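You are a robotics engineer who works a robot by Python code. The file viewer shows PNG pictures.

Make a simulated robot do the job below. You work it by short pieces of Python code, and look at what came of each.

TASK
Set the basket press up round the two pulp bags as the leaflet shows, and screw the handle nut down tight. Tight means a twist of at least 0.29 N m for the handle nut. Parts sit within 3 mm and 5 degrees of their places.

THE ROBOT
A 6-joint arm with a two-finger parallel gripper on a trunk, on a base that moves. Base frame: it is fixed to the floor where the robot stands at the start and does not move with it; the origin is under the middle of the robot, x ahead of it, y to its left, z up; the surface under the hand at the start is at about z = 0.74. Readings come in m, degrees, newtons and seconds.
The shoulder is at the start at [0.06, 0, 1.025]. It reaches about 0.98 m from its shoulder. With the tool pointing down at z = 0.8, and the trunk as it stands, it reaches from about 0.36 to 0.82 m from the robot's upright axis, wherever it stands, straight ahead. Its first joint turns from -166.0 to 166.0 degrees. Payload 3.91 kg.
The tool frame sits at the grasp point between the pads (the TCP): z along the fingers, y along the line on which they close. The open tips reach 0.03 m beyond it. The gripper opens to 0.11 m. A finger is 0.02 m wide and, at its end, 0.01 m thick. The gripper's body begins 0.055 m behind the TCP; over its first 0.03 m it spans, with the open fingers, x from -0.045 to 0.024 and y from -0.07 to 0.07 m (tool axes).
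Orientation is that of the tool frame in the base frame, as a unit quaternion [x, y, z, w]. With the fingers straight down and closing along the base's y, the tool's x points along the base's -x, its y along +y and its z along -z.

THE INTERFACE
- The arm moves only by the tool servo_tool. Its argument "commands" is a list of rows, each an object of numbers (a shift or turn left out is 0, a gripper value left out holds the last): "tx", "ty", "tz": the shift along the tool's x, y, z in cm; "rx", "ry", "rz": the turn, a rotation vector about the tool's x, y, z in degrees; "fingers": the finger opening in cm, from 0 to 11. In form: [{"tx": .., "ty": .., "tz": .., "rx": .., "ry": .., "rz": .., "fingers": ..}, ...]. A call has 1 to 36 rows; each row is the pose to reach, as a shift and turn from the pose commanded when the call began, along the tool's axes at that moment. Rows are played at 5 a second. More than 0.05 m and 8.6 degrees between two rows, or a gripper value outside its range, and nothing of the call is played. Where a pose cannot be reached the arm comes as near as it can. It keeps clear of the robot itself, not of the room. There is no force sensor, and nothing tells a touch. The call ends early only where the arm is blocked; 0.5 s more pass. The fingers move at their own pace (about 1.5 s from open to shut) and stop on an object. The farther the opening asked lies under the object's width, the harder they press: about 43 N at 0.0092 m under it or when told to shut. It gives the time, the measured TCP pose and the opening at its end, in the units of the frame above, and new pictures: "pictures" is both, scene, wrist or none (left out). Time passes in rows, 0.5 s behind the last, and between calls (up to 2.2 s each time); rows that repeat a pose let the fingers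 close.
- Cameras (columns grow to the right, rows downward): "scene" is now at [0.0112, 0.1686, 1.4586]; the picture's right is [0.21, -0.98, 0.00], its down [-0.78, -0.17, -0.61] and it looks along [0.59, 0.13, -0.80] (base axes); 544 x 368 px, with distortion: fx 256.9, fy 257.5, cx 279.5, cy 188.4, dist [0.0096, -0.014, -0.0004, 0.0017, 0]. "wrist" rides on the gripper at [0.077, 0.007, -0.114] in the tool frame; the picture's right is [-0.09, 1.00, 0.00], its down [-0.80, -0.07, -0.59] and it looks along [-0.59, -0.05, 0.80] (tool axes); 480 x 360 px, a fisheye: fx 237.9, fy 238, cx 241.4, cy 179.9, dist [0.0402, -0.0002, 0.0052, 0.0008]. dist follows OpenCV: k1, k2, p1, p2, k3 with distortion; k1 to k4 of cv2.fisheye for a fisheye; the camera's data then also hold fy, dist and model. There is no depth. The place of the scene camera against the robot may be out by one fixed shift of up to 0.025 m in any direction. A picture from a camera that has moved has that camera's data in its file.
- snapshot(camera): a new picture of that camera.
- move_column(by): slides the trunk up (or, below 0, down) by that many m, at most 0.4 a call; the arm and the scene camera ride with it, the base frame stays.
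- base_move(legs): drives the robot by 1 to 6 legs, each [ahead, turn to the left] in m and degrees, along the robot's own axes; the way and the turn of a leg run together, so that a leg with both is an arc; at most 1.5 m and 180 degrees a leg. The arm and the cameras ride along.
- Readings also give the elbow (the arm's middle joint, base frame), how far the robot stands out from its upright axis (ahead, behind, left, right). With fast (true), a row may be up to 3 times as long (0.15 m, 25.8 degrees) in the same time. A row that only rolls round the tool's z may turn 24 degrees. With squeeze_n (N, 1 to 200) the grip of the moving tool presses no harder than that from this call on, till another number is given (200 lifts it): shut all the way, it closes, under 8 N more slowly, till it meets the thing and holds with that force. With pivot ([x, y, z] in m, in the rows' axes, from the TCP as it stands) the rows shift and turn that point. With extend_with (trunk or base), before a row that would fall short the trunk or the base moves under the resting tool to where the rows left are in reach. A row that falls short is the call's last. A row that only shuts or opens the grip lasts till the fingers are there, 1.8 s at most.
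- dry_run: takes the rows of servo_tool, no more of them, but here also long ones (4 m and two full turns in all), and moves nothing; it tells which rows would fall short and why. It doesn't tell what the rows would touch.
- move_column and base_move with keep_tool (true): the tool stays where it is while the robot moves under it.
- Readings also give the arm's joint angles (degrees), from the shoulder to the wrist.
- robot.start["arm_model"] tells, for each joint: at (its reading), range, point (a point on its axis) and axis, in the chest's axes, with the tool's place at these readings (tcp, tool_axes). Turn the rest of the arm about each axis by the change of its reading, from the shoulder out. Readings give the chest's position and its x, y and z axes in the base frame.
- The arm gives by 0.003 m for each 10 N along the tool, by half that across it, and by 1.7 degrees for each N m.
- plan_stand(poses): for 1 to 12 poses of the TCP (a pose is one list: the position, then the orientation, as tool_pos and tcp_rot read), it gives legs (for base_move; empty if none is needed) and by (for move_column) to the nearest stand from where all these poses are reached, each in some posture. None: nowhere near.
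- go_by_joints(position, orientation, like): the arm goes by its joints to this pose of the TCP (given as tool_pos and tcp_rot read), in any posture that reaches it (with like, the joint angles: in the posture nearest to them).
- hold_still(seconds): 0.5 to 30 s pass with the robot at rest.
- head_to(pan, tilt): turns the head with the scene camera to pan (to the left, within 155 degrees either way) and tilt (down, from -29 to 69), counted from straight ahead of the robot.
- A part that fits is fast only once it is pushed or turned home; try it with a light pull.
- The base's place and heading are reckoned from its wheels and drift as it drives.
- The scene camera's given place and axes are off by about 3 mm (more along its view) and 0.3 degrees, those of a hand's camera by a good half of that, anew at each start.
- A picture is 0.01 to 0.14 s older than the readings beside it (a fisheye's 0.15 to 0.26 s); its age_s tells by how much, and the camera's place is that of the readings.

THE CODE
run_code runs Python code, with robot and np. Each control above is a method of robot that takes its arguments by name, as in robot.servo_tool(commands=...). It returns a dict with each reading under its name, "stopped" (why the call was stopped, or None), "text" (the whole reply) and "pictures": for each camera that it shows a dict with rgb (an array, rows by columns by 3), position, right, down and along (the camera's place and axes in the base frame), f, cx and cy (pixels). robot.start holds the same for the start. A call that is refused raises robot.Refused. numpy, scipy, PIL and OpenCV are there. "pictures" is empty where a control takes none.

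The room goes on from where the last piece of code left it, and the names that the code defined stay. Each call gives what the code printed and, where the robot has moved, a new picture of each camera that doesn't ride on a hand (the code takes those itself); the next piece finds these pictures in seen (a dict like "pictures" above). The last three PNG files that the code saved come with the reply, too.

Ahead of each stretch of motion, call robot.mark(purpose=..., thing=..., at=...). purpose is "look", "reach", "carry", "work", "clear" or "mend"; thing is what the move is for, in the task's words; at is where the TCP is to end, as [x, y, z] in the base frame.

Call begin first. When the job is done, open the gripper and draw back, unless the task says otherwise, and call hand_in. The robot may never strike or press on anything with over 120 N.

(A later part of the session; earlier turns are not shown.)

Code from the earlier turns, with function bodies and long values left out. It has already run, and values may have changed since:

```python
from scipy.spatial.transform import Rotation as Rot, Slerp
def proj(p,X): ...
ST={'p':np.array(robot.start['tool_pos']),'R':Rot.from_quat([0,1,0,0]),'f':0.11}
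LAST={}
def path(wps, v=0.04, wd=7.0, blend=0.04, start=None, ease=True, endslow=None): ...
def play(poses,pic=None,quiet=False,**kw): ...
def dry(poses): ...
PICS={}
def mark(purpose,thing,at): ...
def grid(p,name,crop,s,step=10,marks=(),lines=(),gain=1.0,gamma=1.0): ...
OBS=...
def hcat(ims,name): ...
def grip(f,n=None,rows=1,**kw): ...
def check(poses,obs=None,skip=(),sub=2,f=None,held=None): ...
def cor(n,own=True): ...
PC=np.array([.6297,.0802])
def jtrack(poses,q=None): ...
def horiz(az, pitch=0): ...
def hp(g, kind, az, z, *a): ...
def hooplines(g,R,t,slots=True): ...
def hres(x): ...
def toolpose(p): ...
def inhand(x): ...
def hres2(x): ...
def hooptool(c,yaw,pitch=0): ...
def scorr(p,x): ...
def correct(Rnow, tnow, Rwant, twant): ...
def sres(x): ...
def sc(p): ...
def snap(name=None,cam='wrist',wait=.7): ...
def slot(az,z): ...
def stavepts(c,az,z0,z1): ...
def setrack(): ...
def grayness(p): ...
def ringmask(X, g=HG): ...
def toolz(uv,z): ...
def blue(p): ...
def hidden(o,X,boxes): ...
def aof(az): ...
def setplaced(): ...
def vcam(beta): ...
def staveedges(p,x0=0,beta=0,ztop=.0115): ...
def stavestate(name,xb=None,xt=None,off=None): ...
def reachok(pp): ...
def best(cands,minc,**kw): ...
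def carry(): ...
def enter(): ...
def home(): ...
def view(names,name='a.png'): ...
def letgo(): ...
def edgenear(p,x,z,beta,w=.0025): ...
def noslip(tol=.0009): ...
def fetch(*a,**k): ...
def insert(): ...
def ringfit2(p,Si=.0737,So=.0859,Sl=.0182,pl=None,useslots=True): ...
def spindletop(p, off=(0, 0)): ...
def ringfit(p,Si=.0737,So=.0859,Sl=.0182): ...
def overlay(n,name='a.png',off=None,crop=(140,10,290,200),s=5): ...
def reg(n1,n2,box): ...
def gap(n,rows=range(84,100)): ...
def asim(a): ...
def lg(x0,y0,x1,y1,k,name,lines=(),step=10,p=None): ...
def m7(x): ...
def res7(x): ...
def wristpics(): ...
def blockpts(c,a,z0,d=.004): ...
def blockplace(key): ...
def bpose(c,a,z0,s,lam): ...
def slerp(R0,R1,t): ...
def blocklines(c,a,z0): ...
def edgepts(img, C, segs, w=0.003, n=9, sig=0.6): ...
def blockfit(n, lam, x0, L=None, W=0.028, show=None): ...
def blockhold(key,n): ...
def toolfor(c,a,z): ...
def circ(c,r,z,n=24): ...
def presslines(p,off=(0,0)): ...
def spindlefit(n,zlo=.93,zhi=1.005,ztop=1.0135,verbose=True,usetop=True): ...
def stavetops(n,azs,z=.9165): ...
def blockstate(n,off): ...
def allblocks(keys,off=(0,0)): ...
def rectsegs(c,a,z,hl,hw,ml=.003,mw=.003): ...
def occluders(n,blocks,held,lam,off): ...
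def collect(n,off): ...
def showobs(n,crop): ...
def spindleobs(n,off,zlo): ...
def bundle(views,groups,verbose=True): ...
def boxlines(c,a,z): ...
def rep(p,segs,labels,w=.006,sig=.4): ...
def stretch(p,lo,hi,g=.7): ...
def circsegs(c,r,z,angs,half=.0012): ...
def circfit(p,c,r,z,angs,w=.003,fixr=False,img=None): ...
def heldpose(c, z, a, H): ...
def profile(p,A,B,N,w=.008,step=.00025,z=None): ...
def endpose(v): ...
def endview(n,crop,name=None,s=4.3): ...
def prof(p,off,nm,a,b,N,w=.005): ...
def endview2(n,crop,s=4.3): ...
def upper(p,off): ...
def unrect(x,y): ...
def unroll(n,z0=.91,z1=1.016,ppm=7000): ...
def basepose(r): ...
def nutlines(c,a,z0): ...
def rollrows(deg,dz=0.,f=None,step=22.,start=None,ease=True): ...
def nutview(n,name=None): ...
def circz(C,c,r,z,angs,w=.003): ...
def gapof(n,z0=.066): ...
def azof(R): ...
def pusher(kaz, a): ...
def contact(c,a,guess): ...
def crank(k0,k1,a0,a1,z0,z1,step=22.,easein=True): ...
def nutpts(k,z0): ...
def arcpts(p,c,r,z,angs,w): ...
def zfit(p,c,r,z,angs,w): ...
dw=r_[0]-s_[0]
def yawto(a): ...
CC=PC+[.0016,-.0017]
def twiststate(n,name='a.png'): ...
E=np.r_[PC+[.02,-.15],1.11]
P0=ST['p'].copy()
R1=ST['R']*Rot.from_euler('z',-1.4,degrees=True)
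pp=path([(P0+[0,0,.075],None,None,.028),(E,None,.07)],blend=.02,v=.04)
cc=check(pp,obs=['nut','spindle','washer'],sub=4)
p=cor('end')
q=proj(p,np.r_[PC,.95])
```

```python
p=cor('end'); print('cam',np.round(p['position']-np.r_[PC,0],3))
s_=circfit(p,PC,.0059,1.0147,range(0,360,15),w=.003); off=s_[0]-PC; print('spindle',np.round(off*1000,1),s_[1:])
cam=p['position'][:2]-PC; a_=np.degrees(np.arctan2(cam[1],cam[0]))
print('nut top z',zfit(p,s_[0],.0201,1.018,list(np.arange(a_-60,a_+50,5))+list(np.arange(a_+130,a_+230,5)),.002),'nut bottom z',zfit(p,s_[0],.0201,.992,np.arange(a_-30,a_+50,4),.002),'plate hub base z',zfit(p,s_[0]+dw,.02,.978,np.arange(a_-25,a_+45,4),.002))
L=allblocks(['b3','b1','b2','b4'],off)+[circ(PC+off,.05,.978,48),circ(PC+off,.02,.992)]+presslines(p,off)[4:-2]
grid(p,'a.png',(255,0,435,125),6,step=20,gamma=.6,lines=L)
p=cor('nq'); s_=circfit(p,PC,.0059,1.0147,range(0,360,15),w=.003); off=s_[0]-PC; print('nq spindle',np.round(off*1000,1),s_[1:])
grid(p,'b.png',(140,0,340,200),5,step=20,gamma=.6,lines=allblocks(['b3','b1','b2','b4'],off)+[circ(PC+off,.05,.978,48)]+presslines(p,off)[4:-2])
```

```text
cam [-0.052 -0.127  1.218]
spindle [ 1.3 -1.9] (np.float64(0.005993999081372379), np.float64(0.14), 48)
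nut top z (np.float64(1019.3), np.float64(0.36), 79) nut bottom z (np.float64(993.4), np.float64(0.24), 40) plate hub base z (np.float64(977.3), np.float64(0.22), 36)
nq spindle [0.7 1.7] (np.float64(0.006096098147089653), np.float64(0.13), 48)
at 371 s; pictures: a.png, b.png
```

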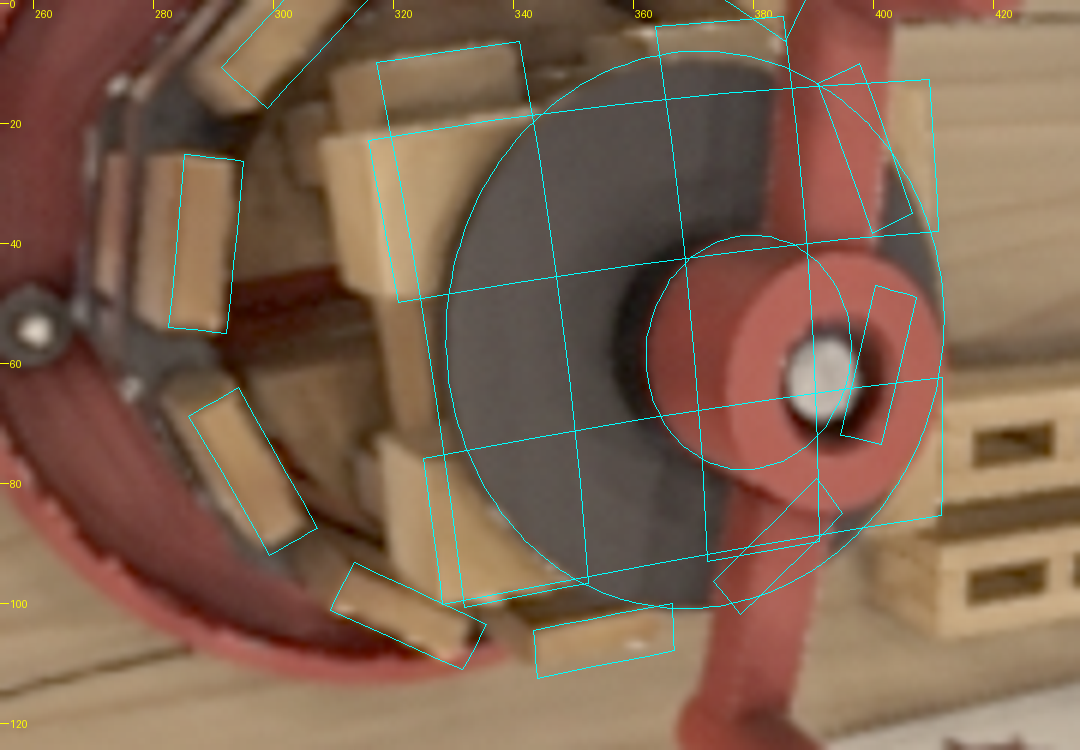

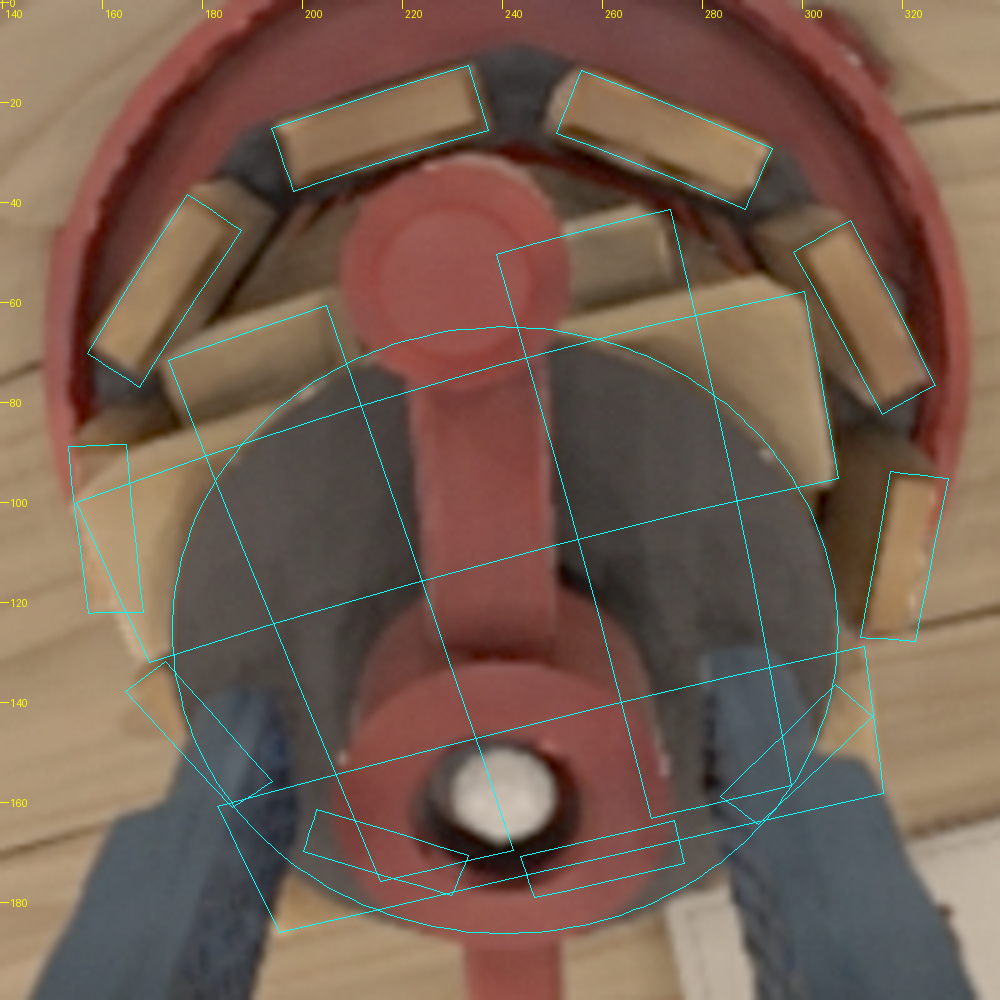

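Request:
hand_in()

```text
Handed in.
```

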